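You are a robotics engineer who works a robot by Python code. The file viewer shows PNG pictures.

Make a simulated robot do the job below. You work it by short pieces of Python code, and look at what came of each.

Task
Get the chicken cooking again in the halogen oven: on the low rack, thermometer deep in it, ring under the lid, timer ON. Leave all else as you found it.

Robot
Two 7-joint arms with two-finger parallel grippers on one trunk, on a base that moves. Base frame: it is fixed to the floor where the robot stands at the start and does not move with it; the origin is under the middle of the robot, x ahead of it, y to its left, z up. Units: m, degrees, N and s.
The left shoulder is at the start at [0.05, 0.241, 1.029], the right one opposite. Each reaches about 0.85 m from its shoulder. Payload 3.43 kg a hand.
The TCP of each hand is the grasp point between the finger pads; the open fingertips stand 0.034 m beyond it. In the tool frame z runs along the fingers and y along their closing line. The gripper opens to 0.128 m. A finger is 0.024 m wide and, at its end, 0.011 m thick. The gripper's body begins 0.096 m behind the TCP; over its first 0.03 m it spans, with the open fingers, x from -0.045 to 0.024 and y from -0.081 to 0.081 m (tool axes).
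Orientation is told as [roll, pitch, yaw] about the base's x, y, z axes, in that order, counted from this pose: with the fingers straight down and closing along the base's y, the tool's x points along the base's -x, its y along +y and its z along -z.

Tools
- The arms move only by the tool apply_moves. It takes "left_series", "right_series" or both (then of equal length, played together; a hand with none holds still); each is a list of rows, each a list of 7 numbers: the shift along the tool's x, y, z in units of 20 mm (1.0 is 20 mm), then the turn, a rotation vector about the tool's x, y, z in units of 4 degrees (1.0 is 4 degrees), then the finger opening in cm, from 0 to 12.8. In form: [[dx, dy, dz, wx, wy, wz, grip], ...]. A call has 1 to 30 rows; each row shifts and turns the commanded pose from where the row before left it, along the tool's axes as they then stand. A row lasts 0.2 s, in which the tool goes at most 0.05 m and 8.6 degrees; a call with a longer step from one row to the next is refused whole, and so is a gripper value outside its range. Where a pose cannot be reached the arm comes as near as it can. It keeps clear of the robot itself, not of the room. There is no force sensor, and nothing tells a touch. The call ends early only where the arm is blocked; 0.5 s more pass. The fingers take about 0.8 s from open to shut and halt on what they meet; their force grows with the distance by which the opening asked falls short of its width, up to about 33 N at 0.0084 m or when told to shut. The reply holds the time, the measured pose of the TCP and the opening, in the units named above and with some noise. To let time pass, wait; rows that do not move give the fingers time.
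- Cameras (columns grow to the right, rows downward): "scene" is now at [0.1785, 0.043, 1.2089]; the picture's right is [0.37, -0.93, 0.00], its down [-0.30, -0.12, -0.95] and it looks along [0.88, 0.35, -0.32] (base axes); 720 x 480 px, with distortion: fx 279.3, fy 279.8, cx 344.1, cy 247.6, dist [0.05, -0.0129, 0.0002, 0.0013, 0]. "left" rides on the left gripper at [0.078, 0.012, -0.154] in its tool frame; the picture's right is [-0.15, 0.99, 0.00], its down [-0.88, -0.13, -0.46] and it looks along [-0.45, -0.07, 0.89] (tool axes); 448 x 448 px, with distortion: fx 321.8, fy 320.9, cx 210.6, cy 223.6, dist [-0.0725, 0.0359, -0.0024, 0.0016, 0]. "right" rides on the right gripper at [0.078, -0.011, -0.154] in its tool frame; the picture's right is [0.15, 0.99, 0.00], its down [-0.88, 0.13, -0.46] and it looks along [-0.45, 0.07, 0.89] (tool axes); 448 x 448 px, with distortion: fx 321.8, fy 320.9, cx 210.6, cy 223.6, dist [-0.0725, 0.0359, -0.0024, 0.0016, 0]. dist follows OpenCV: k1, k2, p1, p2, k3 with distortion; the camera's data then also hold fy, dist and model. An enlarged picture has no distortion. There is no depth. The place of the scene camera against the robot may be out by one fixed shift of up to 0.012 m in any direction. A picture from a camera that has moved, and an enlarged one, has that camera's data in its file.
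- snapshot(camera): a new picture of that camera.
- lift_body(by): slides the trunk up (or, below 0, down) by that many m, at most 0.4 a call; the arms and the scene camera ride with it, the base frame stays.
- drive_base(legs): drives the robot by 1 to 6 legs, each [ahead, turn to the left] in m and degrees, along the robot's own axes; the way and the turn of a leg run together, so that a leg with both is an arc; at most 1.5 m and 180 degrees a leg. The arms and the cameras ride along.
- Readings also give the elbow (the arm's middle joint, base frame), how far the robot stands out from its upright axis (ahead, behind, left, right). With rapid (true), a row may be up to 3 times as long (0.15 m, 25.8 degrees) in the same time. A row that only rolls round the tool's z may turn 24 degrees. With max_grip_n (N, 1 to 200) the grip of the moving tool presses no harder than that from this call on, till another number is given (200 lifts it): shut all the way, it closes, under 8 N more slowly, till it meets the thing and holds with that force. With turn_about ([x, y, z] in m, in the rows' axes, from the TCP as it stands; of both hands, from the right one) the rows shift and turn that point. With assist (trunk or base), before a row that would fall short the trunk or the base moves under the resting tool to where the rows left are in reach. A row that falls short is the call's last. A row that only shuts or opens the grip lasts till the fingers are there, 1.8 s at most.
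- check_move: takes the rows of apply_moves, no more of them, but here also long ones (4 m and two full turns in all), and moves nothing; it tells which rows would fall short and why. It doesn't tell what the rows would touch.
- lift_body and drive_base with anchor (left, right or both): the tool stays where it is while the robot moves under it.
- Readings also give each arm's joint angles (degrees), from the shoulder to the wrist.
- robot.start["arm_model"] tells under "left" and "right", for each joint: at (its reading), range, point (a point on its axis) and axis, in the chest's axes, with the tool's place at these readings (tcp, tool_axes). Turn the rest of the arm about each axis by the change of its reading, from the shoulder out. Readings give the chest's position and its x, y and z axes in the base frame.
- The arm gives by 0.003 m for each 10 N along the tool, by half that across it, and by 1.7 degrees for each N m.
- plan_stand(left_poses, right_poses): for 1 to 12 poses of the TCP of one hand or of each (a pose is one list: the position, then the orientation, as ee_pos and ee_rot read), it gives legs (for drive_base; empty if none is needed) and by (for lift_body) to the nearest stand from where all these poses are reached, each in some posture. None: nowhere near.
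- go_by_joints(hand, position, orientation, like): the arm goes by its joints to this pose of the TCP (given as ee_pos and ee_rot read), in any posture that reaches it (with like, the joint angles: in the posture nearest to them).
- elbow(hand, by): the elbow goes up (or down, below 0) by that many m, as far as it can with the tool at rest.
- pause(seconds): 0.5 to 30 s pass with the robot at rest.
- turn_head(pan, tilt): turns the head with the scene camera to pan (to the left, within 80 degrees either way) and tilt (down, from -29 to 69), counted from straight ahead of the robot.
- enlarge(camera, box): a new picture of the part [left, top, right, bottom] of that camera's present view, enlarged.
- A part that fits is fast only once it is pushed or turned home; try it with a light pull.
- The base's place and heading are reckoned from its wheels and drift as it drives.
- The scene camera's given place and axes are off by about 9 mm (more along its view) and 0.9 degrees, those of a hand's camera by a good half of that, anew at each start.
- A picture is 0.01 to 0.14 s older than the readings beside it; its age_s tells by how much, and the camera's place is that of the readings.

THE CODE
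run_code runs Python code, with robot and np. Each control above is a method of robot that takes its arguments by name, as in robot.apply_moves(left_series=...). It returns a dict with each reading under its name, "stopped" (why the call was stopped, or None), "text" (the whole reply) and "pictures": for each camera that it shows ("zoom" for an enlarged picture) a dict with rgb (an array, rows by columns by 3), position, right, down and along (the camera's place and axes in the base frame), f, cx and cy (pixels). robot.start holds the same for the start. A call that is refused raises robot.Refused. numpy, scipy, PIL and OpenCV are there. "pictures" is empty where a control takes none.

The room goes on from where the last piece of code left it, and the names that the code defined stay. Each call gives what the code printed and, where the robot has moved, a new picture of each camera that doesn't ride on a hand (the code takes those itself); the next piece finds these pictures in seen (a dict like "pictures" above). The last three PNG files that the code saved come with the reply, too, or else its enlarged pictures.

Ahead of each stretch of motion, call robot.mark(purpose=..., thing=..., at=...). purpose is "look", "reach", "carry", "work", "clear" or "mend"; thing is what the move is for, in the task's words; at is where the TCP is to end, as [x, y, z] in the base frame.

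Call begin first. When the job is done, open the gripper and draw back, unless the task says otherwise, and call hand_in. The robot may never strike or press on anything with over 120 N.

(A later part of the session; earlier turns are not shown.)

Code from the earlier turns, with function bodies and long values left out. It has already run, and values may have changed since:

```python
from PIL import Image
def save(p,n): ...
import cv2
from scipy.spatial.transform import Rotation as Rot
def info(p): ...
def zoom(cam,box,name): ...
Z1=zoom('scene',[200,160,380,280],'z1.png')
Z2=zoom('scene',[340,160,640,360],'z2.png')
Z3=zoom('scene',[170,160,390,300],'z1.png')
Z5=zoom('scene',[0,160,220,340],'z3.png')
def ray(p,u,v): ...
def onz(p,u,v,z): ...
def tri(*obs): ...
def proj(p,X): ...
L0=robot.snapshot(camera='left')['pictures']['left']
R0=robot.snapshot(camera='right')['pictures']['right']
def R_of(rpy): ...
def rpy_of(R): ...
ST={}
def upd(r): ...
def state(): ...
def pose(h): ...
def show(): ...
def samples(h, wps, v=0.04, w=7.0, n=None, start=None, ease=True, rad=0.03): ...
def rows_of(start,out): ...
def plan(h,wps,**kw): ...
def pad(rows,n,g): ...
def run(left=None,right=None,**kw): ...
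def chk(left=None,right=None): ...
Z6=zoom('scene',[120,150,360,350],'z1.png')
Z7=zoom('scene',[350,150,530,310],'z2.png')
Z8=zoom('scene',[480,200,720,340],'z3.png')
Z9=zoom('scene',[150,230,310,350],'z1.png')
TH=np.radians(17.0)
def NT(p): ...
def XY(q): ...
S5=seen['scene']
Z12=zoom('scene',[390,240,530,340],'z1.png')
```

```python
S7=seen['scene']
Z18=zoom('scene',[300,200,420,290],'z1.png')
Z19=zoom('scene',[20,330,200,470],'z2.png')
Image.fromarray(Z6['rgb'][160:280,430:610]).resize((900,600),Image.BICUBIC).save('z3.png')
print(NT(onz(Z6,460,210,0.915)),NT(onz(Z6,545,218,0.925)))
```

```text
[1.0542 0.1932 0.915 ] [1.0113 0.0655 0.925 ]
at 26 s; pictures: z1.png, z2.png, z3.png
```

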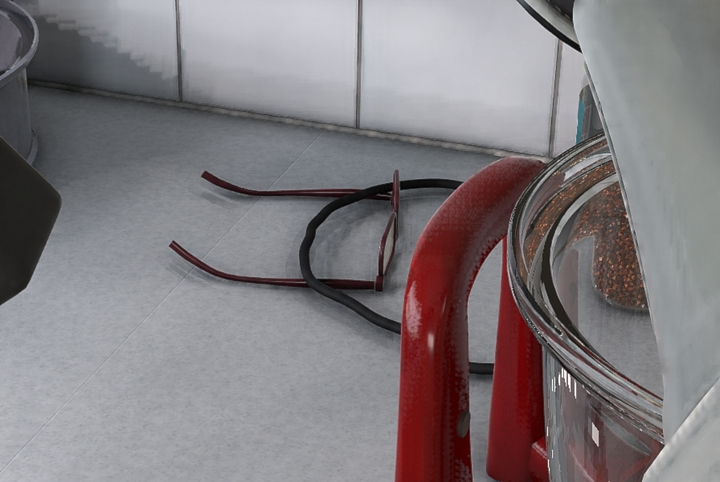

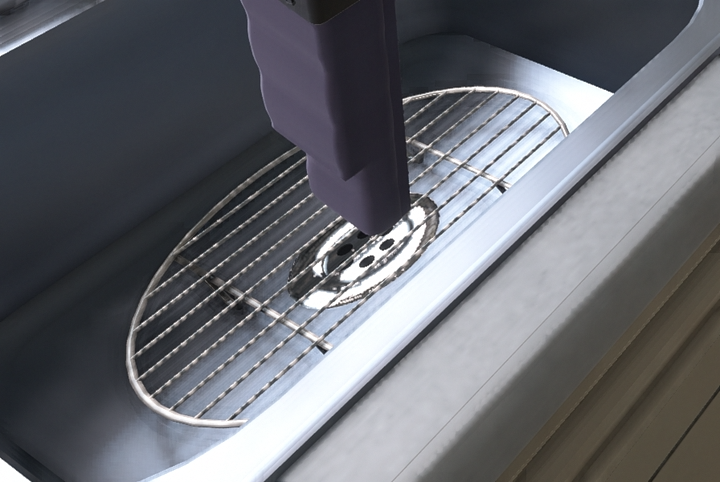

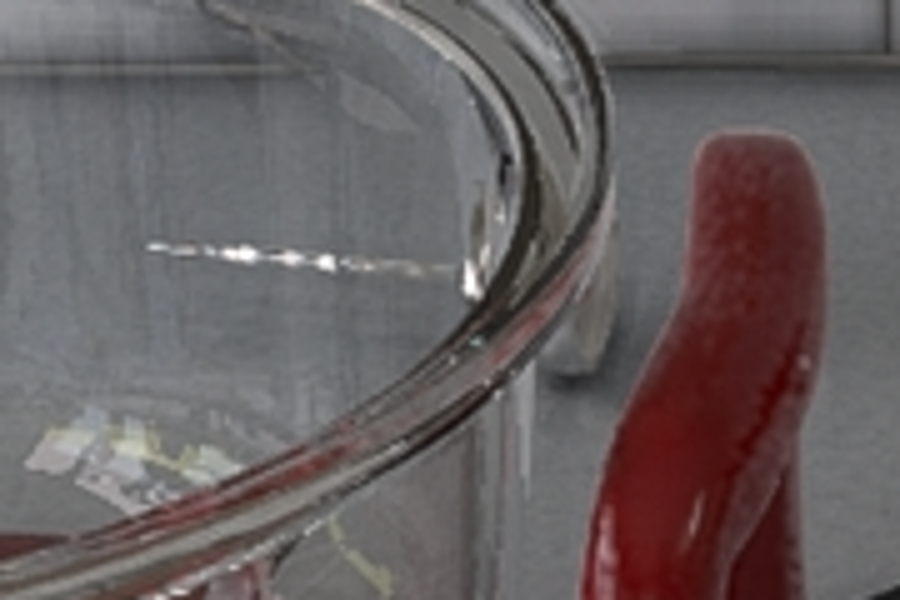

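```python
a=tri((Z12,176,190),(Z19,177,257),(Z9,163,350));print(a,NT(a[0]))
a=tri((Z12,176,190),(Z9,163,350));print(a,NT(a[0]))
a=tri((Z12,355,189),(Z9,302,291));print(a,NT(a[0]))
a=tri((Z12,294,311),(Z19,366,248));print('drain',a,NT(a[0]))
def circ(P):
    P=np.array(P)[:,:2];A=np.c_[2*P,np.ones(len(P))];s=np.linalg.lstsq(A,(P**2).sum(1),rcond=None)[0]
    r=np.sqrt(s[2]+s[0]**2+s[1]**2);return s[:2],r,np.abs(np.linalg.norm(P-s[:2],axis=1)-r).max()
rim=[(176,190),(250,172),(355,189),(440,227),(505,288),(531,350),(524,398),(180,389),(135,338),(113,280),(127,228)]
for z in (0.74,0.76,0.78):
    P=[NT(onz(Z12,u,v,z)) for u,v in rim];print(z,circ(P))
    print([np.round(NT(onz(Z12,300,v,z))[1],4) for v in (189,207,227,247,268,290,312,335,360,385)])
    print(NT(onz(Z12,122,313,z)),NT(onz(Z12,518,311,z)))
print('tap spout',NT(tri((S5,457,188),(S5,457,188),(S7,0,0))[0]))
print('sink rim',[NT(onz(S5,u,v,0.91)) for u,v in [(388,235),(495,230),(570,315),(410,322),(480,324)]])
```

```text
(array([-0.0058,  1.0305,  0.7717]), [0.0003, 0.0045, 0.0047]) [0.2957 0.9872 0.7717]
(array([-0.0043,  1.0447,  0.7616]), [0.0019, 0.0019]) [0.3014 1.0003 0.7616]
(array([0.1099, 1.0816, 0.7609]), [0.0012, 0.0012]) [0.4214 1.0022 0.7609]
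drain (array([0.0695, 0.9376, 0.7754]), [0.0003, 0.0003]) [0.3405 0.8763 0.7754]
0.74 (array([0.3733, 0.9178]), np.float64(0.12427731837877755), np.float64(0.0019941909741215957))
[np.float64(1.0245), np.float64(1.006), np.float64(0.9861), np.float64(0.9669), np.float64(0.9475), np.float64(0.9278), np.float64(0.9089), np.float64(0.8898), np.float64(0.8698), np.float64(0.8506)]
[0.2495 0.9074 0.74  ] [0.4973 0.9105 0.74  ]
0.76 (array([0.3632, 0.8985]), np.float64(0.12031439368557577), np.float64(0.0019306007007114795))
[np.float64(1.0018), np.float64(0.9838), np.float64(0.9646), np.float64(0.946), np.float64(0.9272), np.float64(0.9082), np.float64(0.8898), np.float64(0.8713), np.float64(0.852), np.float64(0.8334)]
[0.2434 0.8884 0.76  ] [0.4832 0.8914 0.76  ]
0.78 (array([0.3531, 0.8791]), np.float64(0.11635146899237298), np.float64(0.0018670104272988514))
[np.float64(0.979), np.float64(0.9617), np.float64(0.9431), np.float64(0.9251), np.float64(0.9069), np.float64(0.8885), np.float64(0.8708), np.float64(0.8529), np.float64(0.8342), np.float64(0.8162)]
[0.2372 0.8694 0.78  ] [0.4692 0.8723 0.78  ]
tap spout [0.0758 0.253  1.3818]
sink rim [array([0.1857, 1.0316, 0.91  ]), array([0.5173, 1.0613, 0.91  ]), array([0.5227, 0.7231, 0.91  ]), array([0.1896, 0.6982, 0.91  ]), array([0.3298, 0.6955, 0.91  ])]
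at 26 s; pictures: none, as the robot has not moved
```

```python
robot.mark(purpose='look',thing='low rack in the sink',at=ST['right_ee_pos'])
upd(robot.turn_head(pan=-20,tilt=52))
print([onz(R0,u,v,0.06) for u,v in [(165,30),(278,48)]],[onz(L0,u,v,0.06) for u,v in [(30,40),(120,22)]])
AM=robot.start['arm_model']
def fk(h,q,full=False):
    m=AM[h];R=np.eye(3);t=np.zeros(3);pts=[]
    for i in range(7):
        a=np.array(m['axis'][i]);a=a/np.linalg.norm(a);p=np.array(m['point'][i])
        pts.append(R@p+t)
        Ri=Rot.from_rotvec(a*np.radians(q[i]-m['at'][i])).as_matrix()
        t=R@(p-Ri@p)+t;R=R@Ri
    P=R@np.array(m['tcp'])+t;Q=R@np.array(m['tool_axes']).T
    return (P,Q,pts) if full else (P,Q)
def chest():
    return np.array(ST['chest position']),np.array(ST['chest axes']).T
c,C=chest()
for h in('left','right'):
    P,Q=fk(h,ST[h+'_joint angles']);print(c+C@P,rpy_of(C@Q),ST[h+'_ee_pos'],ST[h+'_ee_rot'])
for q in ([0,0,0,0,0,0,0],[0,15,0,90,0,0,0],[0,15,0,90,0,45,0],[0,15,0,90,45,45,0],[-30,15,0,70,0,0,0]):
    for h in('left','right'):
        P,Q,pts=fk(h,q,True);print(h,q,P,'z',Q[:,2],'x',Q[:,0],'el',pts[3])
```

```text
[array([ 0.1551, -0.1724,  0.06  ]), array([0.1529, 0.1952, 0.06  ])] [array([ 0.1575, -0.2765,  0.06  ]), array([0.1556, 0.0436, 0.06  ])]
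[-0.3706  0.3407  0.8203] [  0.0636  -5.4265 107.4773] [-0.3712, 0.3396, 0.8192] [0.2, -5.3, 107.4]
[0.1635 0.5777 1.1501] [ -0.2696 -25.1802 107.6613] [0.1622, 0.5776, 1.15] [-0.3, -25.2, 107.7]
left [0, 0, 0, 0, 0, 0, 0] [ 0.0499  0.2412 -0.846 ] z [ 0.      0.0002 -1.    ] x [-1.  0. -0.] el [ 0.07    0.2412 -0.31  ]
right [0, 0, 0, 0, 0, 0, 0] [ 0.05   -0.2412 -0.846 ] z [ 0.0001 -0.0001 -1.    ] x [-1.     -0.     -0.0001] el [ 0.0701 -0.2412 -0.31  ]
left [0, 15, 0, 90, 0, 0, 0] [ 0.606   0.3266 -0.3188] z [1. 0. 0.] x [ 0.      0.2589 -0.9659] el [ 0.07    0.3214 -0.2994]
right [0, 15, 0, 90, 0, 0, 0] [ 0.606  -0.3266 -0.3188] z [ 1.     -0.0001  0.0001] x [ 0.0001 -0.2589 -0.9659] el [ 0.0701 -0.3214 -0.2994]
left [0, 15, 0, 90, 0, 45, 0] [ 0.5369  0.2834 -0.1576] z [ 0.7071 -0.1831  0.683 ] x [ 0.7071  0.183  -0.683 ] el [ 0.07    0.3214 -0.2994]
right [0, 15, 0, 90, 0, 45, 0] [ 0.5369 -0.2834 -0.1576] z [0.7071 0.183  0.6831] x [ 0.7071 -0.1831 -0.6829] el [ 0.0701 -0.3214 -0.2994]
left [0, 15, 0, 90, 45, 45, 0] [ 0.5369  0.41   -0.1742] z [0.7071 0.3535 0.6124] x [ 0.7071 -0.3536 -0.6124] el [ 0.07    0.3214 -0.2994]
right [0, 15, 0, 90, 45, 45, 0] [ 0.5369 -0.4101 -0.1743] z [ 0.7071 -0.3536  0.6124] x [ 0.7072  0.3534 -0.6124] el [ 0.0701 -0.3214 -0.2994]
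left [-30, 15, 0, 70, 0, 0, 0] [ 0.2502  0.3738 -0.6868] z [ 0.6486  0.0886 -0.7559] x [-0.75    0.2433 -0.6151] el [-0.0824  0.3214 -0.2693]
right [-30, 15, 0, 70, 0, 0, 0] [ 0.2503 -0.3738 -0.6868] z [ 0.6487 -0.0886 -0.7559] x [-0.75   -0.2433 -0.6151] el [-0.0823 -0.3214 -0.2693]
at 28 s; pictures: scene
```

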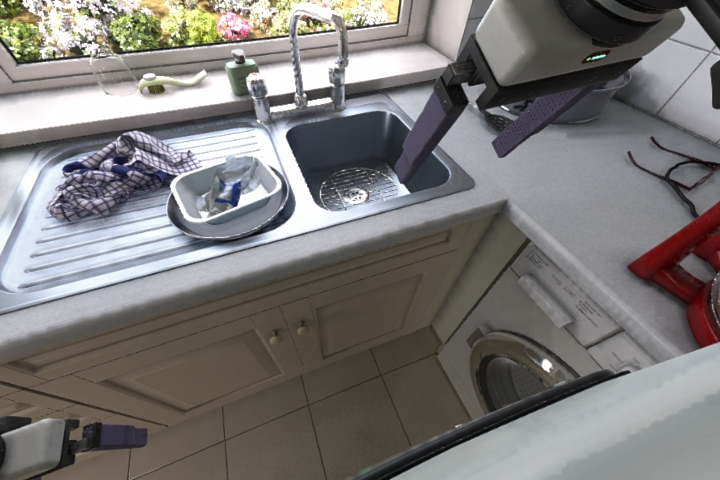

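```python
S8=seen['scene']; info(S8)
Z20=zoom('scene',[240,0,420,120],'z1.png')
Z21=zoom('scene',[305,150,425,230],'z2.png')
a=tri((S5,458,189),(S8,341,66));print('spout',a,NT(a[0]))
a=tri((S5,408,210),(S8,301,103));print('spout base',a,NT(a[0]))
a=tri((S5,326,442),(S8,275,339));print('knob',a,NT(a[0]))
from scipy.optimize import least_squares
def ik(h,P,Q,q0,wreg=0.02,qref=None):
    # P,Q in chest frame
    rg=np.array(AM[h]['range']);qref=np.array(q0 if qref is None else qref,float)
    def f(q):
        p,R=fk(h,q);return np.r_[(p-P)*100,Rot.from_matrix(R.T@Q).as_rotvec()*20,(q-qref)*wreg*0.1]
    s=least_squares(f,np.clip(q0,rg[:,0]+3.1,rg[:,1]-3.1),bounds=(rg[:,0]+3,rg[:,1]-3))
    p,R,pts=fk(h,s.x,True)
    return s.x,np.linalg.norm(p-P),np.degrees(Rot.from_matrix(R.T@Q).magnitude()),pts
for q in ([-45,15,0,85,0,-30,0],[-50,20,0,90,0,-40,0],[-50,20,0,100,0,-50,0]):
    P,Q,pts=fk('left',q,True);print(q,P,rpy_of(Q),pts[3],pts[5])
print(ST['chest position'])
```

```text
{'position': [-0.0006, 0.3007, 1.3376], 'right': [0.9989, -0.047, 0.0], 'down': [-0.037, -0.7861, -0.617], 'along': [0.029, 0.6163, -0.787], 'f': 279.3, 'cx': 344.1, 'cy': 247.6, 'fy': 279.8, 'dist': [0.05, -0.0129, 0.0002, 0.0013, 0.0], 'model': 'radial', 'age_s': 0.018}
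spout (array([0.0242, 0.9228, 1.1218]), [0.0036, 0.0036]) [0.293  0.8754 1.1218]
spout base (array([-0.0798,  1.0871,  0.977 ]), [0.0019, 0.0019]) [0.2416 1.0629 0.977 ]
knob (array([-0.1518,  0.549 ,  0.6829]), [0.001, 0.001]) [0.0153 0.5694 0.6829]
[-45, 15, 0, 85, 0, -30, 0] [ 0.0752  0.3684 -0.6966] [ 10.6812  -8.8539 -12.3924] [-0.1476  0.3214 -0.2259] [ 0.031   0.3334 -0.4674]
[-50, 20, 0, 90, 0, -40, 0] [ 0.0251  0.406  -0.6746] [ 12.7132   1.7014 -15.1972] [-0.1603  0.3472 -0.2026] [ 0.0182  0.3541 -0.4444]
[-50, 20, 0, 100, 0, -50, 0] [ 0.0621  0.388  -0.6421] [ 12.7133   1.7012 -15.1965] [-0.1603  0.3472 -0.2026] [ 0.0552  0.3362 -0.4119]
[0.0169, 0.1438, 1.2194]
at 28 s; pictures: z1.png, z2.png
```

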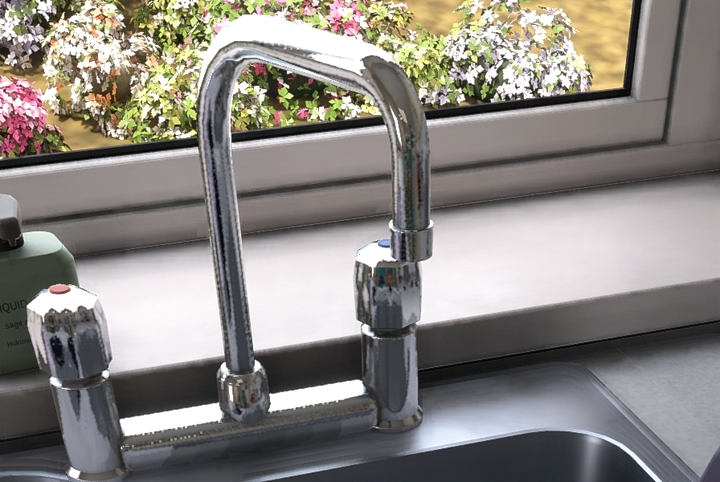

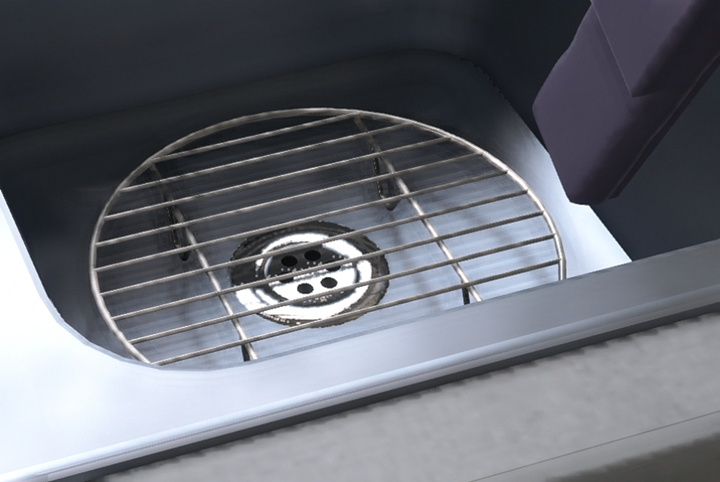

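```python
qa=np.array(ST['left_joint angles']);qb=np.array([-42,12,0,88,0,-32,0.])
for s in np.linspace(0,1,8):
    P,Q,pts=fk('left',qa+(qb-qa)*s,True);print(round(s,2),P,pts[3],pts[5])
# right arm postures at the rack for both yaws, from the stand at t=0.29
def chest_at(n,t,hd,z=1.219):
    return XY([n,t,z]),Rot.from_euler('z',hd+17,degrees=True).as_matrix()
def RN(yaw,pitch=0,roll=0): return R_of([roll,pitch,yaw+17])
def trial(h,stand,pNT,R,q0,**k):
    c,C=chest_at(*stand);q,e,a,pts=ik(h,C.T@(XY(pNT)-c),C.T@R,q0,**k)
    print(h,np.round(pNT,3),'q',np.round(q),'err %.3f %.1f'%(e,a),'elbow',np.round(NT(c+C@pts[3]),3),'wrist',np.round(NT(c+C@pts[5]),3));return q
for yaw in (0,180):
    q=np.array(ST['right_joint angles'])
    for p in ([0.385,0.78,1.0],[0.385,0.85,0.88],[0.385,0.852,0.78]):
        q=trial('right',(0.057,0.29,90),p,RN(yaw),q)
```

```text
0.0 [ 0.3032  0.3113 -0.3991] [0.2118 0.4996 0.0596] [ 0.2809  0.3111 -0.1642]
0.14 [ 0.3038  0.3107 -0.4067] [0.1412 0.5367 0.0296] [ 0.2799  0.3717 -0.18  ]
0.29 [ 0.3317  0.3196 -0.4053] [ 0.0683  0.5511 -0.0115] [ 0.2585  0.4253 -0.2074]
0.43 [ 0.362   0.3626 -0.4089] [-0.0004  0.5417 -0.0606] [ 0.2207  0.4616 -0.248 ]
0.57 [ 0.3599  0.4303 -0.4388] [-0.059   0.5092 -0.1132] [ 0.1737  0.4721 -0.2999]
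0.71 [ 0.3069  0.4798 -0.5075] [-0.1031  0.4561 -0.164 ] [ 0.1263  0.4511 -0.3583]
0.86 [ 0.2157  0.4591 -0.6033] [-0.1297  0.3864 -0.2076] [ 0.0874  0.3969 -0.4152]
1.0 [ 0.1233  0.3394 -0.6878] [-0.138   0.3057 -0.2387] [ 0.0643  0.312  -0.461 ]
right [0.385 0.78  1.   ] q [ 95.  57. -94.  93. -87.  90. -54.] err 0.000 0.0 elbow [0.546 0.526 1.234] wrist [0.385 0.78  1.236]
right [0.385 0.85  0.88 ] q [ 82.  43. -97.  68. -91.  77. -64.] err 0.000 0.0 elbow [0.494 0.578 1.185] wrist [0.385 0.85  1.116]
right [0.385 0.852 0.78 ] q [ 72.  36. -98.  56. -92.  67. -69.] err 0.000 0.0 elbow [0.465 0.588 1.136] wrist [0.385 0.852 1.016]
right [0.385 0.78  1.   ] q [ 128.   43. -144.  124. -111.   61. -169.] err 0.059 33.5 elbow [0.501 0.535 1.351] wrist [0.286 0.658 1.181]
right [0.385 0.85  0.88 ] q [ 107.   40. -144.  104. -127.   45. -169.] err 0.045 32.5 elbow [0.489 0.579 1.274] wrist [0.321 0.716 1.065]
right [0.385 0.852 0.78 ] q [  92.   38. -144.   91. -135.   32. -169.] err 0.034 28.8 elbow [0.48  0.592 1.213] wrist [0.35  0.723 0.975]
at 28 s; pictures: none, as the robot has not moved
```

```python
def wpos(h): return NT(ST[h+'_ee_pos'])
def sh(h=None):
    for hh in ([h] if h else ['left','right']):
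        print(hh,'NT',wpos(hh),'rot',ST[hh+'_ee_rot'],'grip',ST[hh+'_grip_width'],'q',ST[hh+'_joint angles'],'elbow',NT(ST[hh+'_elbow']))
    b=ST['robot x, y, heading'];print('t',ST['time_s'],'base NT',NT(b[:2]),b[2]-17,'chest z',ST['chest position'][2],'out',ST['stands out'],'stopped',ST['stopped'])
c,C=chest();P,Q=fk('left',qb)
robot.mark(purpose='clear',thing='left hand away from the sink cupboard',at=(c+C@P).tolist())
upd(robot.go_by_joints(hand='left',position=(c+C@P).tolist(),orientation=rpy_of(C@Q).tolist(),like=qb.tolist()))
sh()
robot.mark(purpose='reach',thing='low rack',at=XY([0.385,0.852,0.78]).tolist())
if ST['left_elbow'][2]<1.1:
    upd(robot.drive_base(legs=[[0.16,0]])); sh()
    rr=plan('right',[(XY([0.385,0.80,0.97]),RN(0),4.5)])
    c=chk(None,rr)
```

```text
left NT [-0.2824  0.2539  0.5322] rot [9.2, -13.4, 97.4] grip 0.1281 q [-42.1, 11.3, 0.6, 88.2, -0.2, -32.0, -0.4] elbow [-0.2452 -0.0077  0.9814]
right NT [0.3239 0.505  1.15  ] rot [-0.3, -25.2, 107.7] grip 0.1281 q [114.3, 71.8, -80.4, 136.2, -83.9, 96.3, -115.6] elbow [0.5882 0.2916 1.2688]
t 31.8 base NT [0.0571 0.1319] 90.2 chest z 1.2198 out [0.397, 0.28, 0.419, 0.591] stopped None
left NT [-0.284   0.4117  0.5319] rot [9.2, -13.3, 97.3] grip 0.1281 q [-42.0, 11.3, 0.5, 88.1, -0.2, -32.0, -0.4] elbow [-0.2492  0.1481  0.9804]
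right NT [0.3237 0.6633 1.1495] rot [-0.2, -25.1, 107.5] grip 0.1281 q [114.3, 71.8, -80.4, 136.2, -83.9, 96.3, -115.6] elbow [0.5827 0.4473 1.2688]
t 33.5 base NT [0.0582 0.2874] 90.4 chest z 1.219 out [0.397, 0.28, 0.419, 0.591] stopped None
every row is in reach
at 34 s; pictures: scene
```

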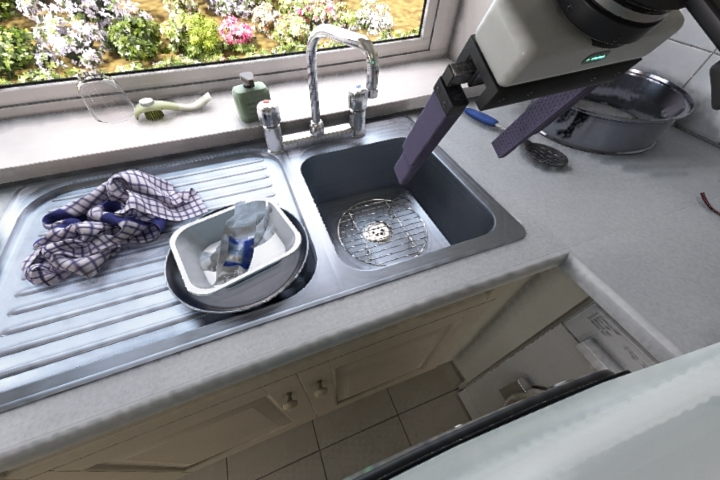

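```python
S9=seen['scene']; info(S9)
Z22=zoom('scene',[325,185,445,280],'z1.png')
Z23=zoom('scene',[520,50,720,190],'z2.png')
a=tri((S8,341,66),(S9,372,96),(S5,458,189));print('spout',a,NT(a[0]))
a=tri((S8,301,103),(S9,317,131),(S5,408,210));print('spout base',a,NT(a[0]))
a=tri((S8,275,339),(S9,289,403),(S5,326,442));print('knob',a,NT(a[0]))
a=tri((S8,507,199),(S9,567,253),(S5,658,366),(S7,272,314));print('corner',a,NT(a[0]))
```

```text
{'position': [-0.0485, 0.4511, 1.338], 'right': [0.9989, -0.0479, 0.0001], 'down': [-0.0377, -0.7864, -0.6166], 'along': [0.0296, 0.6159, -0.7873], 'f': 279.3, 'cx': 344.1, 'cy': 247.6, 'fy': 279.8, 'dist': [0.05, -0.0129, 0.0002, 0.0013, 0.0], 'model': 'radial', 'age_s': 0.04}
spout (array([0.0277, 0.9774, 1.1024]), [0.0044, 0.002, 0.0042]) [0.3123 0.9266 1.1024]
spout base (array([-0.083 ,  1.1178,  0.9624]), [0.0015, 0.0016, 0.0028]) [0.2475 1.0932 0.9624]
knob (array([-0.1679,  0.5773,  0.6058]), [0.0021, 0.0016, 0.0036]) [0.0082 0.6012 0.6058]
corner (array([0.3777, 0.7489, 0.9177]), [0.0032, 0.0023, 0.0051, 0.001]) [0.5802 0.6057 0.9177]
at 34 s; pictures: z1.png, z2.png
```

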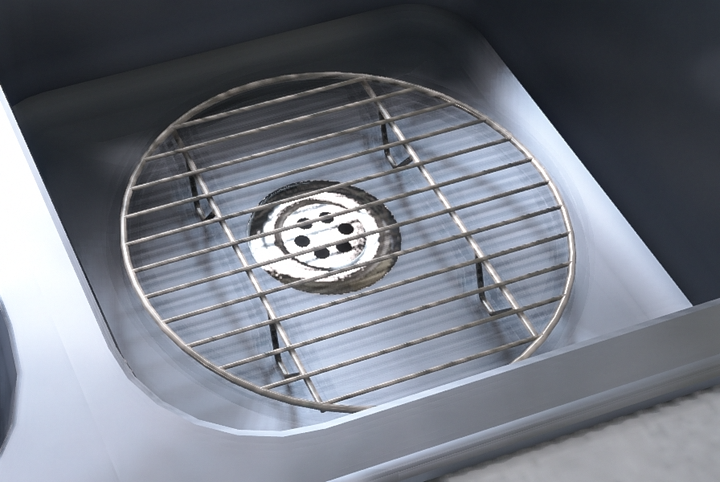

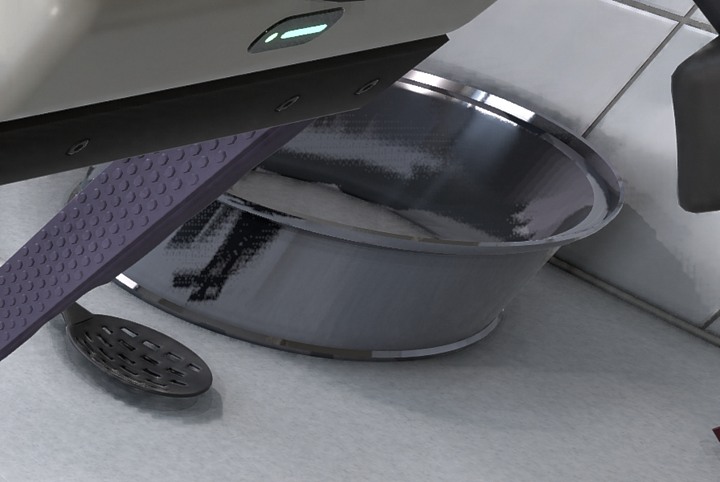

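```python
rr=plan('right',[(XY([0.385,0.79,0.95]),RN(0),4.5)])
run(None,rr); sh('right')
R1=robot.snapshot(camera='right')['pictures']['right']; save(R1,'r.png')
RZ1=zoom('right',[40,0,420,300],'z1.png')
for nm,obs in dict(farL=[(Z22,174,127),(Z12,176,190),(Z21,152,159)],farR=[(Z22,364,78),(Z12,355,189),(Z21,355,113)],drain=[(Z22,322,235),(Z12,294,311),(Z21,308,271)]).items():
    a=tri(*obs);print(nm,NT(a[0]),a[1])
```

```text
right NT [0.3843 0.7904 0.9514] rot [-0.1, -0.1, 17.2] grip 0.05 q [88.9, 55.6, -94.2, 90.3, -90.6, 85.0, -55.2] elbow [0.5389 0.5329 1.2157]
t 37.3 base NT [0.0581 0.2879] 90.4 chest z 1.2187 out [0.563, 0.28, 0.419, 0.549] stopped None
farL [0.2874 0.9711 0.7878] [0.0013, 0.0026, 0.0013]
farR [0.4011 0.9705 0.7892] [0.0011, 0.0027, 0.0017]
drain [0.3458 0.8946 0.758 ] [0.0019, 0.0035, 0.0016]
at 37 s; pictures: scene, r.png, z1.png
```

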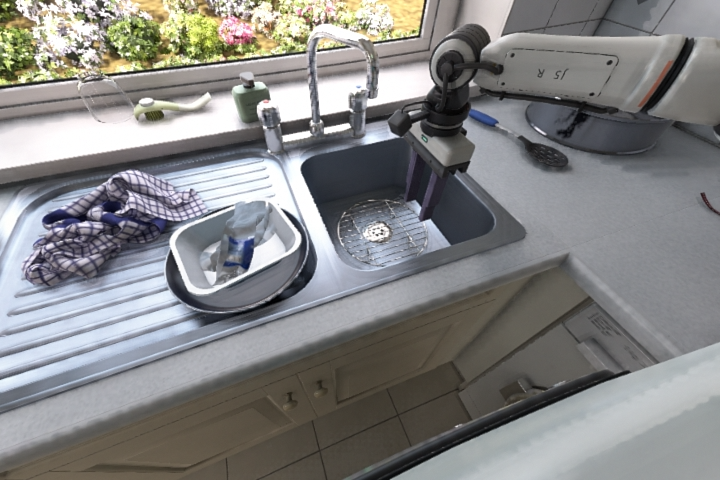

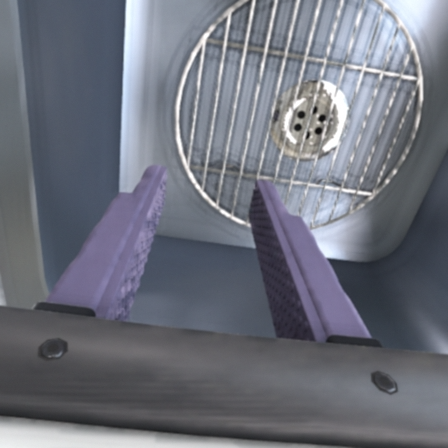

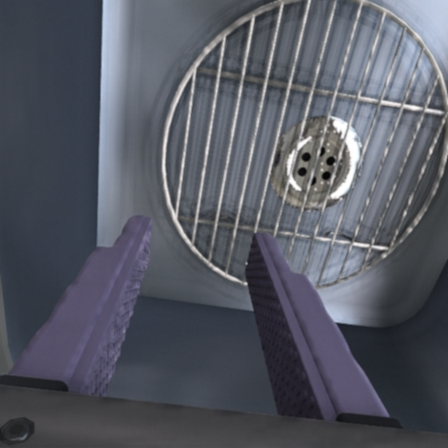

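```python
for nm,obs in dict(farL=[(Z22,174,127),(RZ1,446,112)],nearL=[(Z22,322,408),(RZ1,194,69)],farR=[(Z22,364,78),(RZ1,391,248)],nearR=[(Z22,538,343),(RZ1,176,215)],drain=[(Z22,322,235),(RZ1,315,167)]).items():
    a=tri(*obs);print(nm,NT(a[0]),a[1])
def ortho(p,z,n0,n1,t0,t1,res=0.0005):
    # top view: up=+n, left=+t
    ns=np.arange(n1,n0,-res);ts=np.arange(t1,t0,-res)
    T,N=np.meshgrid(ts,ns);c,s=np.cos(TH),np.sin(TH)
    X=np.stack([c*N-s*T,s*N+c*T,np.full_like(N,z)],-1).reshape(-1,3)
    uv=proj(p,X).reshape(*N.shape,2).astype(np.float32)
    return cv2.remap(p['rgb'],uv[...,0],uv[...,1],cv2.INTER_CUBIC),ns,ts
def grid(im,ns,ts,step=0.02):
    im=im.copy()
    for v in np.arange(np.ceil(ns[-1]/step)*step,ns[0],step):
        i=int(round((ns[0]-v)/(ns[0]-ns[1])));cv2.line(im,(0,i),(8,i),(255,255,0),1);cv2.putText(im,'%.2f'%v,(10,i+4),0,0.35,(255,255,0),1)
    for v in np.arange(np.ceil(ts[-1]/step)*step,ts[0],step):
        j=int(round((ts[0]-v)/(ts[0]-ts[1])));cv2.line(im,(j,0),(j,8),(255,255,0),1);cv2.putText(im,'%.2f'%v,(j-14,20),0,0.35,(255,255,0),1)
    return im
ims=[grid(*ortho(p,0.775,0.22,0.5,0.74,1.03)) for p in (RZ1,Z22)]
Image.fromarray(np.hstack(ims)).save('o.png')
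```

```text
farL [0.2887 0.9727 0.7846] [0.0025, 0.0025]
nearL [0.2891 0.7716 0.7888] [0.0028, 0.0028]
farR [0.4034 0.9714 0.7876] [0.0025, 0.0025]
nearR [0.4013 0.7709 0.7912] [0.002, 0.002]
drain [0.3459 0.8904 0.7614] [0.0041, 0.0041]
at 37 s; pictures: o.png
```

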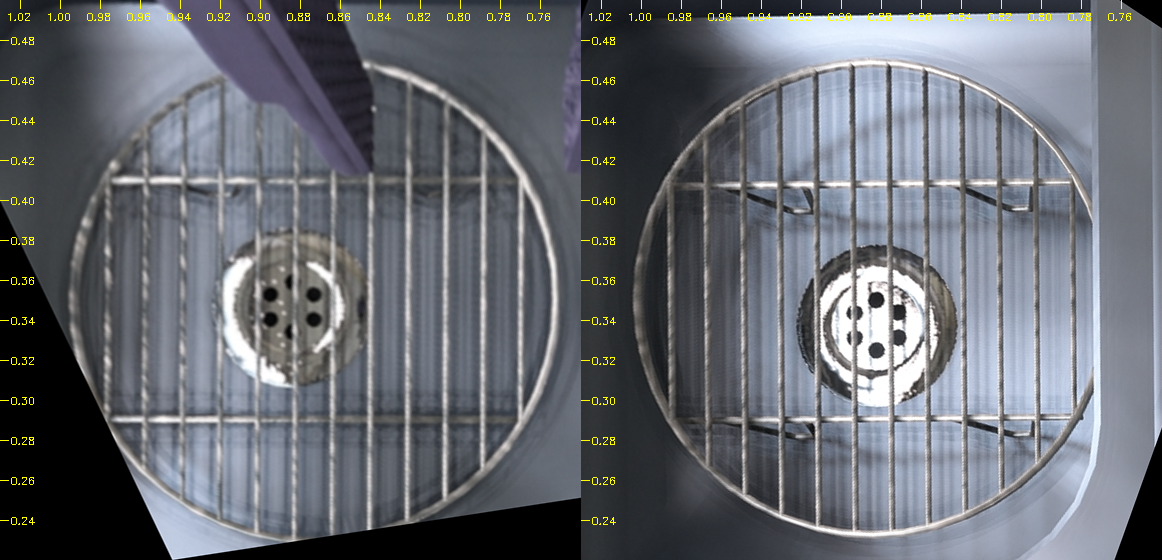

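```python
robot.mark(purpose='reach',thing='low rack',at=XY([0.365,0.826,0.805]).tolist())
rr=plan('right',[(XY([0.365,0.826,0.85]),RN(0),4.2)])
for x in rr: x[6]=4.2
run(None,rr); sh('right')
R2=robot.snapshot(camera='right')['pictures']['right']; save(R2,'r.png')
RZ2=zoom('right',[120,110,300,290],'z1.png')
ims=[grid(*ortho(p,0.788,0.26,0.44,0.74,0.95,0.0004)) for p in (R1,R2)]
Image.fromarray(np.hstack(ims)).save('o.png')
```

```text
right NT [0.3658 0.8275 0.8486] rot [0.1, -0.3, 16.8] grip 0.0419 q [79.7, 44.7, -98.4, 75.5, -93.6, 73.1, -57.7] elbow [0.4989 0.5743 1.1748]
t 38.7 base NT [0.0581 0.2879] 90.4 chest z 1.2189 out [0.599, 0.28, 0.419, 0.51] stopped None
at 39 s; pictures: scene, r.png, z1.png, o.png
```

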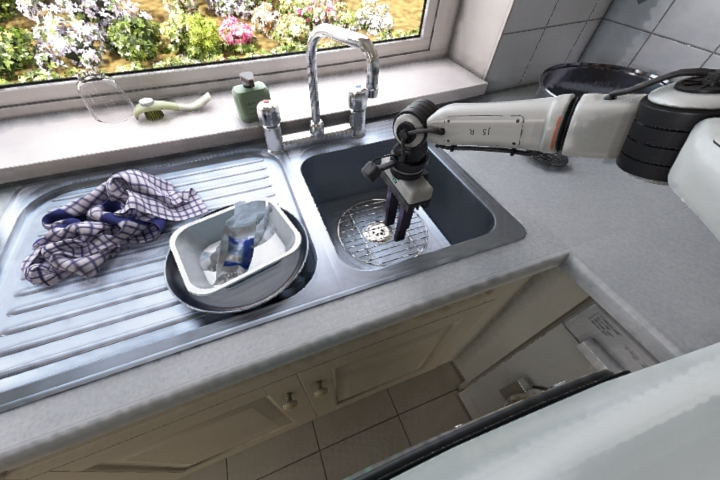

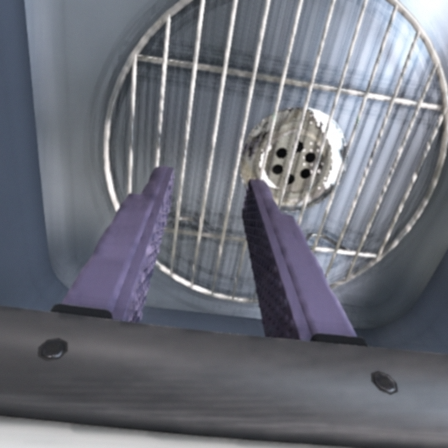

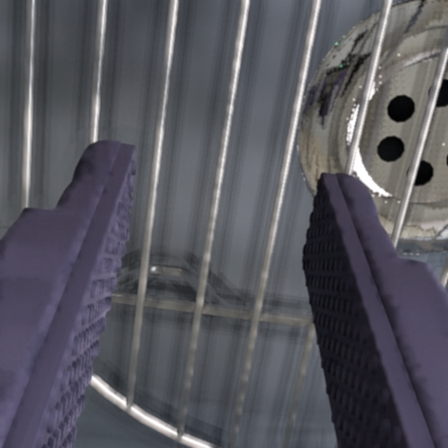

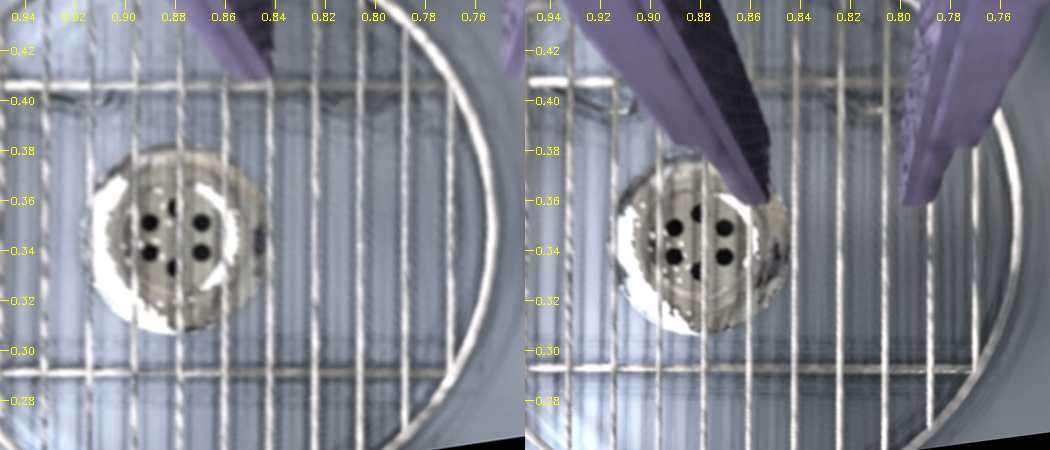

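```python
def intool(h,p,u,v,zt):
    P,Q=pose(h);o,d=ray(p,u,v);o=Q.T@(o-P);d=Q.T@d;return o+d*(zt-o[2])/d[2]
a=intool('right',RZ2,135,146,0.034);b=intool('right',RZ2,322,175,0.034);print(a,b,(a+b)/2)
print(intool('right',RZ2,92,143,0.034),intool('right',RZ2,357,177,0.034))
```

```text
[ 0.0161 -0.0259  0.034 ] [0.0155 0.0209 0.034 ] [ 0.0158 -0.0025  0.034 ]
[ 0.0153 -0.0363  0.034 ] [0.0162 0.0296 0.034 ]
at 39 s; pictures: none, as the robot has not moved
```

```python
rr=plan('right',[(XY([0.365,0.8266,0.804]),RN(0),4.2)],v=0.018)
run(None,rr); sh('right')
Ra=robot.snapshot(camera='right')['pictures']['right']; save(Ra,'r0.png')
if abs(wpos('right')[2]-0.804)<0.003:
    run(None,[[0,0,0,0,0,0,0]],max_grip_n=25); sh('right')
R3=robot.snapshot(camera='right')['pictures']['right']; save(R3,'r.png')
Z=zoom('scene',[335,185,455,275],'z1.png')
```

```text
right NT [0.3616 0.825  0.8039] rot [0.1, 0.3, 17.3] grip 0.0419 q [74.9, 42.3, -98.8, 71.1, -94.5, 68.2, -59.7] elbow [0.4873 0.5753 1.1525]
t 40.0 base NT [0.0581 0.2879] 90.4 chest z 1.2189 out [0.599, 0.28, 0.419, 0.499] stopped None
right NT [0.3631 0.8253 0.8047] rot [0.2, 0.3, 17.4] grip 0.0379 q [74.9, 42.5, -98.8, 71.3, -94.6, 68.1, -59.7] elbow [0.4888 0.5777 1.1499]
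t 40.7 base NT [0.0581 0.2879] 90.4 chest z 1.2189 out [0.598, 0.28, 0.419, 0.5] stopped None
at 41 s; pictures: scene, r0.png, r.png, z1.png
```

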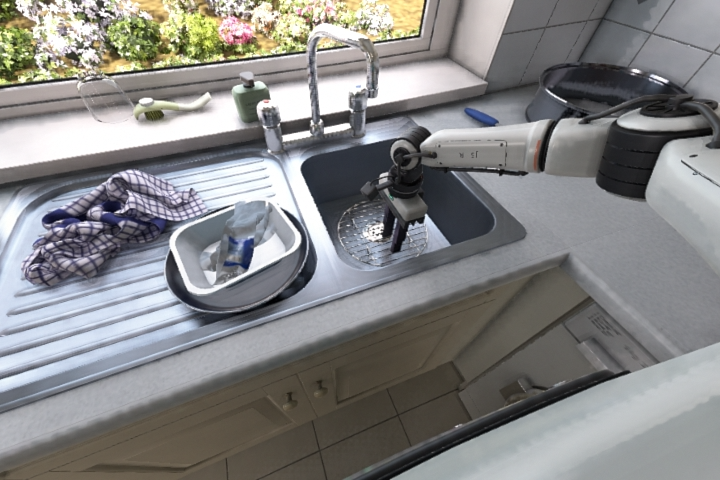

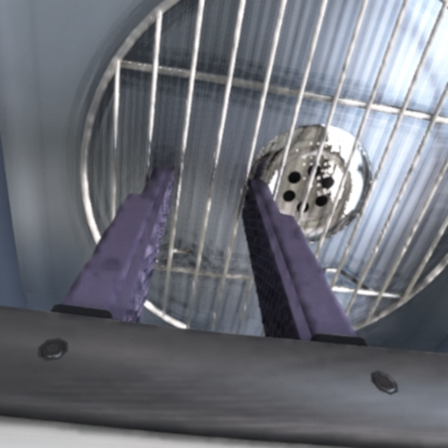

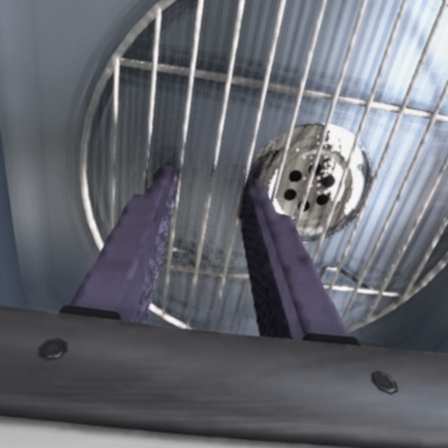

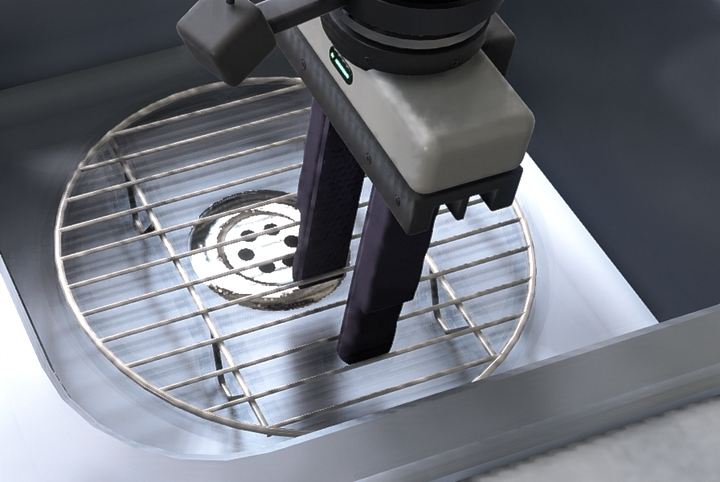

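```python
robot.mark(purpose='carry',thing='low rack',at=XY([0.72,0.15,0.99]).tolist())
rr=plan('right',[(XY([0.365,0.815,0.85]),RN(0),0,0.02),(XY([0.365,0.79,0.99]),RN(0),0,0.035)])
run(None,rr,max_grip_n=33); sh('right')
R4=robot.snapshot(camera='right')['pictures']['right']; save(R4,'r.png')
Z24=zoom('scene',[310,100,520,260],'z1.png')
```

```text
right NT [0.3644 0.79   0.9889] rot [-0.1, 0.4, 17.0] grip 0.0377 q [93.7, 53.9, -93.8, 91.6, -87.6, 89.0, -52.1] elbow [0.5304 0.5409 1.2276]
t 42.7 base NT [0.0581 0.2879] 90.4 chest z 1.2184 out [0.563, 0.28, 0.419, 0.544] stopped None
at 43 s; pictures: scene, r.png, z1.png
```

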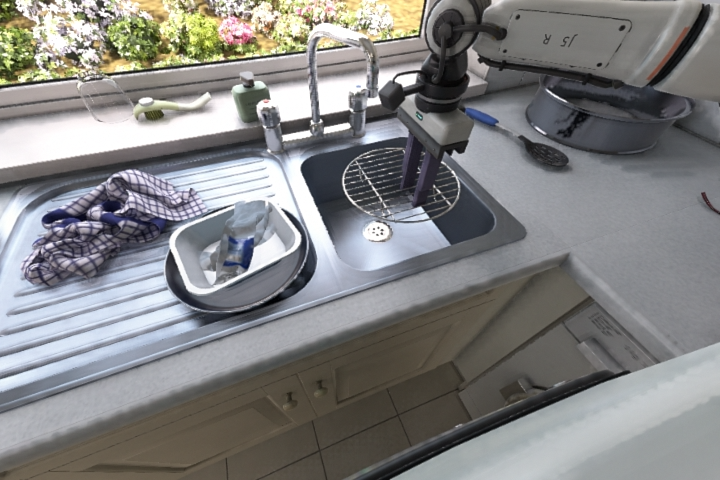

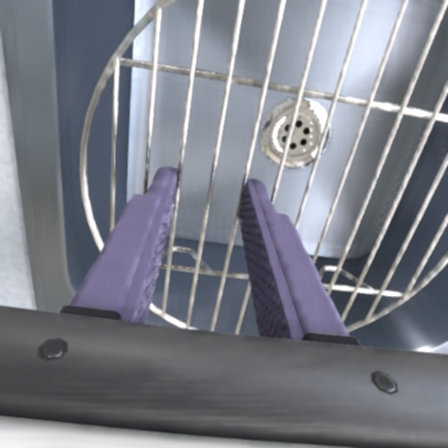

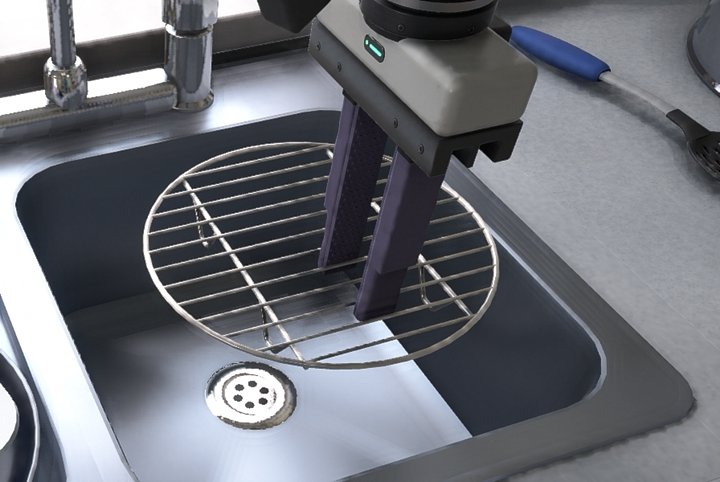

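```python
Z25=zoom('scene',[510,50,710,170],'z1.png')
def fitcirc3(obs,x0):
    # horizontal circle through rays: obs list of (p,[(u,v)..]); x0=(n,t,z,r)
    def f(x):
        o=[]
        for p,uv in obs:
            ang=np.linspace(0,2*np.pi,720);C=np.array([XY([x[0]+x[3]*np.cos(a),x[1]+x[3]*np.sin(a),x[2]]) for a in ang[::2]])
            q=proj(p,C)
            for u,v in uv:
                d=np.linalg.norm(q-[u,v],axis=1);i=d.argmin();a=q[(i+1)%len(q)]-q[i-1];a/=np.linalg.norm(a)
                e=np.array([u,v])-q[i];o.append((e[0]*a[1]-e[1]*a[0])/p['f']*500)
        return np.array(o)
    s=least_squares(f,x0,diff_step=1e-4,x_scale=0.01);return s.x,np.abs(s.fun).max()
bowl=fitcirc3([(Z6,[(155,243),(200,183),(300,141),(400,127),(500,140),(551,190),(520,250),(400,297),(300,308),(200,296)]),(Z2,[(108,103),(160,76),(230,69),(400,74),(520,93),(588,128),(540,157),(400,164),(230,150),(140,128)])],[0.72,0.2,1.08,0.16]);print('bowl rim',bowl)
print('bowl floor',fitcirc3([(Z6,[(323,360),(350,317),(410,304),(468,335),(440,381),(380,394)]),(Z2,[(207,288),(240,262),(300,259),(383,305),(350,329),(280,324)])],[0.72,0.2,0.92,0.07]))
ring=fitcirc3([(Z1,[(244,155),(300,134),(400,125),(500,129),(554,147),(500,171),(400,180),(300,176)]),(Z23,[(420,72),(500,98),(580,140),(622,190),(590,233),(480,253),(350,236),(250,208)])],[0.99,0.95,1.0,0.15]);print('ring top',ring)
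print('lid rim',fitcirc3([(Z7,[(156,305),(185,258),(200,365),(280,400),(380,412),(470,392),(510,345),(490,297)]),(Z5,[(73,345),(110,298),(150,383),(280,374),(400,351),(560,287),(589,245),(550,216)])],[0.82,-0.26,0.98,0.15]))
for nm,obs in dict(legtip_near=[(Z8,424,222),(Z3,384,176)],legtip_far=[(Z8,460,232),(Z3,405,175)],tail=[(Z8,360,305),(Z3,381,265)],wing=[(Z8,112,193),(Z3,172,262)],cavity=[(Z8,375,262),(Z3,371,230)]).items():
    a=tri(*obs);print(nm,NT(a[0]),a[1])
```

```text
bowl rim (array([0.7168, 0.1901, 1.1053, 0.1665]), np.float64(5.194934267981411))
bowl floor (array([0.7022, 0.1858, 0.9511, 0.069 ]), np.float64(3.178011959990815))
ring top (array([1.0212, 0.9668, 0.9914, 0.1728]), np.float64(1.8072881656356552))
lid rim (array([ 0.8608, -0.2531,  0.9694,  0.1594]), np.float64(4.373136889198569))
legtip_near [ 0.6594 -0.5606  1.0608] [0.0039, 0.0039]
legtip_far [ 0.6454 -0.5695  1.0624] [0.0047, 0.0047]
tail [ 0.6608 -0.5518  0.9932] [0.0029, 0.0029]
wing [ 0.8235 -0.4737  0.9826] [0.002, 0.002]
cavity [ 0.6743 -0.5583  1.0184] [0.0052, 0.0052]
at 43 s; pictures: z1.png
```

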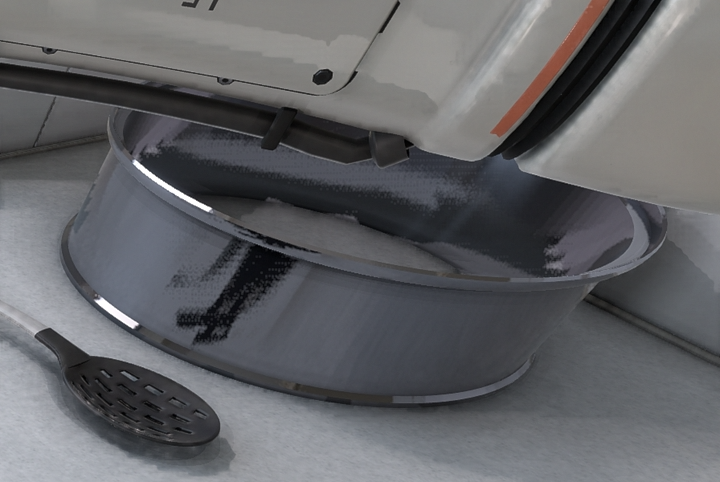

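```python
stand=(0.27,0.0,15)
q=np.array(ST['right_joint angles'])
for p,R in (([0.66,0.16,1.2],RN(-75)),([0.66,0.16,1.0],RN(-75)),([0.66,0.16,1.2],RN(-60)),([0.55,-0.25,1.15],RN(0)),([0.77,-0.55,1.15],RN(0)),([0.77,-0.55,1.03],RN(0)),([0.55,-0.25,1.15],RN(0)),([0.71,0.19,1.22],RN(0)),([0.71,0.19,1.05],RN(0)),([1.0,0.06,0.95],RN(0,-30))):
    q=trial('right',stand,p,R,q)
rr=plan('right',[(XY([0.33,0.69,1.08]),RN(0),0),(XY([0.003,0.70,1.2]),RN(0),0)])
chk(None,rr);print(len(rr))
```

```text
right [0.66 0.16 1.2 ] q [116.   0. -84.  71. -67. 104. -15.] err 0.000 0.0 elbow [ 0.644 -0.13   1.358] wrist [0.66  0.16  1.436]
right [0.66 0.16 1.  ] q [ 99.   3. -97.  86. -81.  84.  -8.] err 0.000 0.0 elbow [ 0.677 -0.139  1.263] wrist [0.66  0.16  1.236]
right [0.66 0.16 1.2 ] q [115.  -0. -82.  71. -68. 105. -29.] err 0.000 0.0 elbow [ 0.646 -0.128  1.352] wrist [0.66  0.16  1.436]
right [ 0.55 -0.25  1.15] q [ 167.   84. -122.  141.  -49.  112. -102.] err 0.003 0.3 elbow [ 0.48  -0.511  1.263] wrist [ 0.553 -0.247  1.386]
right [ 0.77 -0.55  1.15] q [ 167.   84. -144.   76.  -94.  112. -169.] err 0.023 9.9 elbow [ 0.485 -0.51   1.26 ] wrist [ 0.761 -0.512  1.381]
right [ 0.77 -0.55  1.03] q [  39.   96.  -37.   83.  -90.   92. -169.] err 0.016 8.3 elbow [ 0.459 -0.519  1.247] wrist [ 0.759 -0.515  1.264]
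right [ 0.55 -0.25  1.15] q [  34.  126.   -1.  141.  -42.   88. -126.] err 0.001 0.3 elbow [ 0.364 -0.485  1.381] wrist [ 0.552 -0.25   1.387]
right [0.71 0.19 1.22] q [-62. 144.  90. 105. -65.  68. -93.] err 0.099 31.3 elbow [ 0.647 -0.32   1.343] wrist [ 0.683 -0.028  1.402]
right [0.71 0.19 1.05] q [-63. 144.  70. 114. -74.  50. -92.] err 0.107 28.3 elbow [ 0.652 -0.32   1.332] wrist [ 0.686 -0.026  1.277]
right [1.   0.06 0.95] q [ -63.  144.   44.   95. -105.   30.  -99.] err 0.121 20.0 elbow [ 0.654 -0.324  1.324] wrist [ 0.808 -0.105  1.186]
every row is in reach
14
at 43 s; pictures: scene
```

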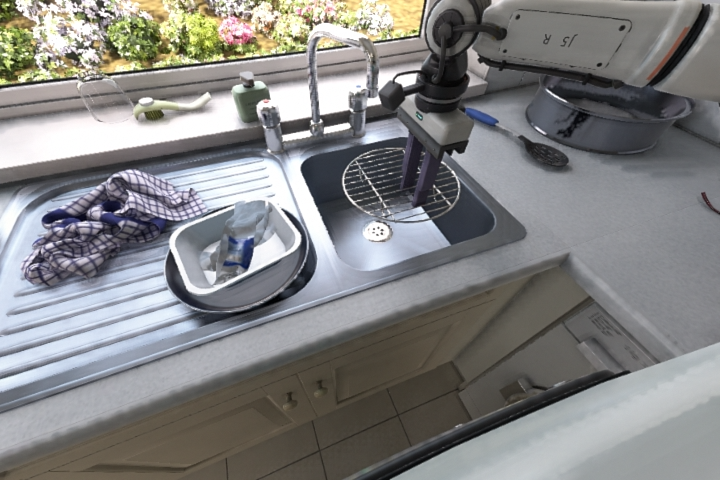

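```python
run(None,rr); sh('right')
if not ST['stopped']:
    upd(robot.drive_base(legs=[[-0.229,0],[-0.197,-75.4],[0.30,0]]))
    upd(robot.turn_head(pan=0,tilt=42))
    sh()
    R5=robot.snapshot(camera='right')['pictures']['right']; save(R5,'r.png')
```

```text
right NT [0.0023 0.7007 1.1976] rot [-0.2, -0.3, 16.4] grip 0.0377 q [115.0, 0.7, -82.3, 73.5, -67.5, 104.3, -12.0] elbow [0.278  0.6211 1.3549]
t 45.9 base NT [0.0581 0.2879] 90.4 chest z 1.2207 out [0.477, 0.28, 0.419, 0.293] stopped None
left NT [0.281  0.346  0.5325] rot [9.2, -13.2, 19.9] grip 0.1281 q [-42.0, 11.2, 0.5, 87.8, -0.3, -31.8, -0.4] elbow [0.0368 0.2496 0.9806]
right NT [0.6266 0.1302 1.1971] rot [0.1, -0.4, -60.8] grip 0.0377 q [115.0, 0.8, -82.4, 73.9, -67.7, 104.2, -11.8] elbow [ 0.611  -0.1577  1.3573]
t 53.6 base NT [ 0.2371 -0.01  ] 12.899999999999999 chest z 1.2212 out [0.476, 0.28, 0.419, 0.293] stopped None
at 54 s; pictures: scene, r.png
```

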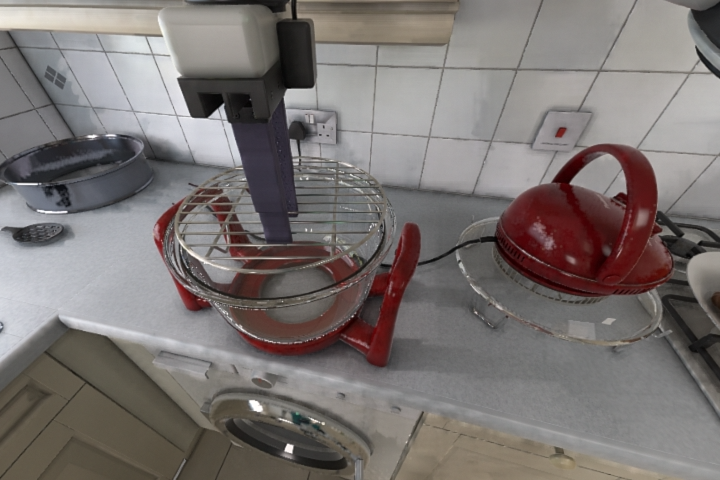

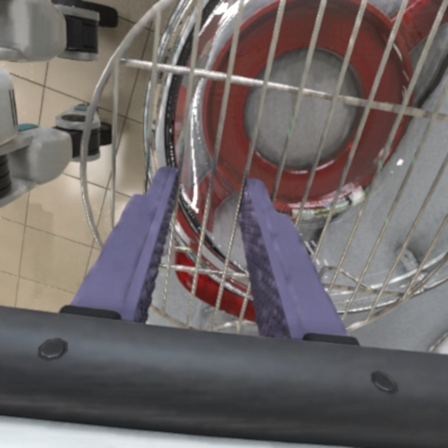

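```python
S10=seen['scene']; info(S10)
Z26=zoom('scene',[140,140,440,380],'z1.png')
RZ5=zoom('right',[160,0,448,288],'z2.png')
P,Q=pose('right')
rimpx=[(160,5),(120,45),(95,95),(83,160),(88,215),(100,248),(160,312),(190,327),(352,327),(400,300),(446,255)]
for zt in (0.018,0.022,0.026):
    print(zt,circ([intool('right',R4,u,v,zt) for u,v in rimpx]) if False else '')
def intool2(PQ,p,u,v,zt):
    P,Q=PQ;o,d=ray(p,u,v);o=Q.T@(o-P);d=Q.T@d;return o+d*(zt-o[2])/d[2]
for zt in (0.018,0.022,0.026): print(zt,circ([intool2((P,Q),R5,u,v,zt) for u,v in rimpx]))
print('wheel',NT(onz(R5,110,133,0.06)),NT(onz(R5,117,15,0.06)))
```

```text
{'position': [0.3798, 0.1444, 1.3557], 'right': [0.4972, -0.8676, 0.0], 'down': [-0.5808, -0.3329, -0.7429], 'along': [0.6445, 0.3694, -0.6694], 'f': 279.3, 'cx': 344.1, 'cy': 247.6, 'fy': 279.8, 'dist': [0.05, -0.0129, 0.0002, 0.0013, 0.0], 'model': 'radial', 'age_s': 0.023}
0.018 
0.022 
0.026 
0.018 (array([0.013 , 0.0431]), np.float64(0.11576920509284899), np.float64(0.0010193917622017545))
0.022 (array([0.0115, 0.0443]), np.float64(0.11849697759832083), np.float64(0.0010434108337589454))
0.026 (array([0.01  , 0.0456]), np.float64(0.1212247501037928), np.float64(0.0010674299053160807))
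wheel [ 0.3191 -0.1822  0.06  ] [0.2507 0.2227 0.06  ]
at 54 s; pictures: z1.png, z2.png
```

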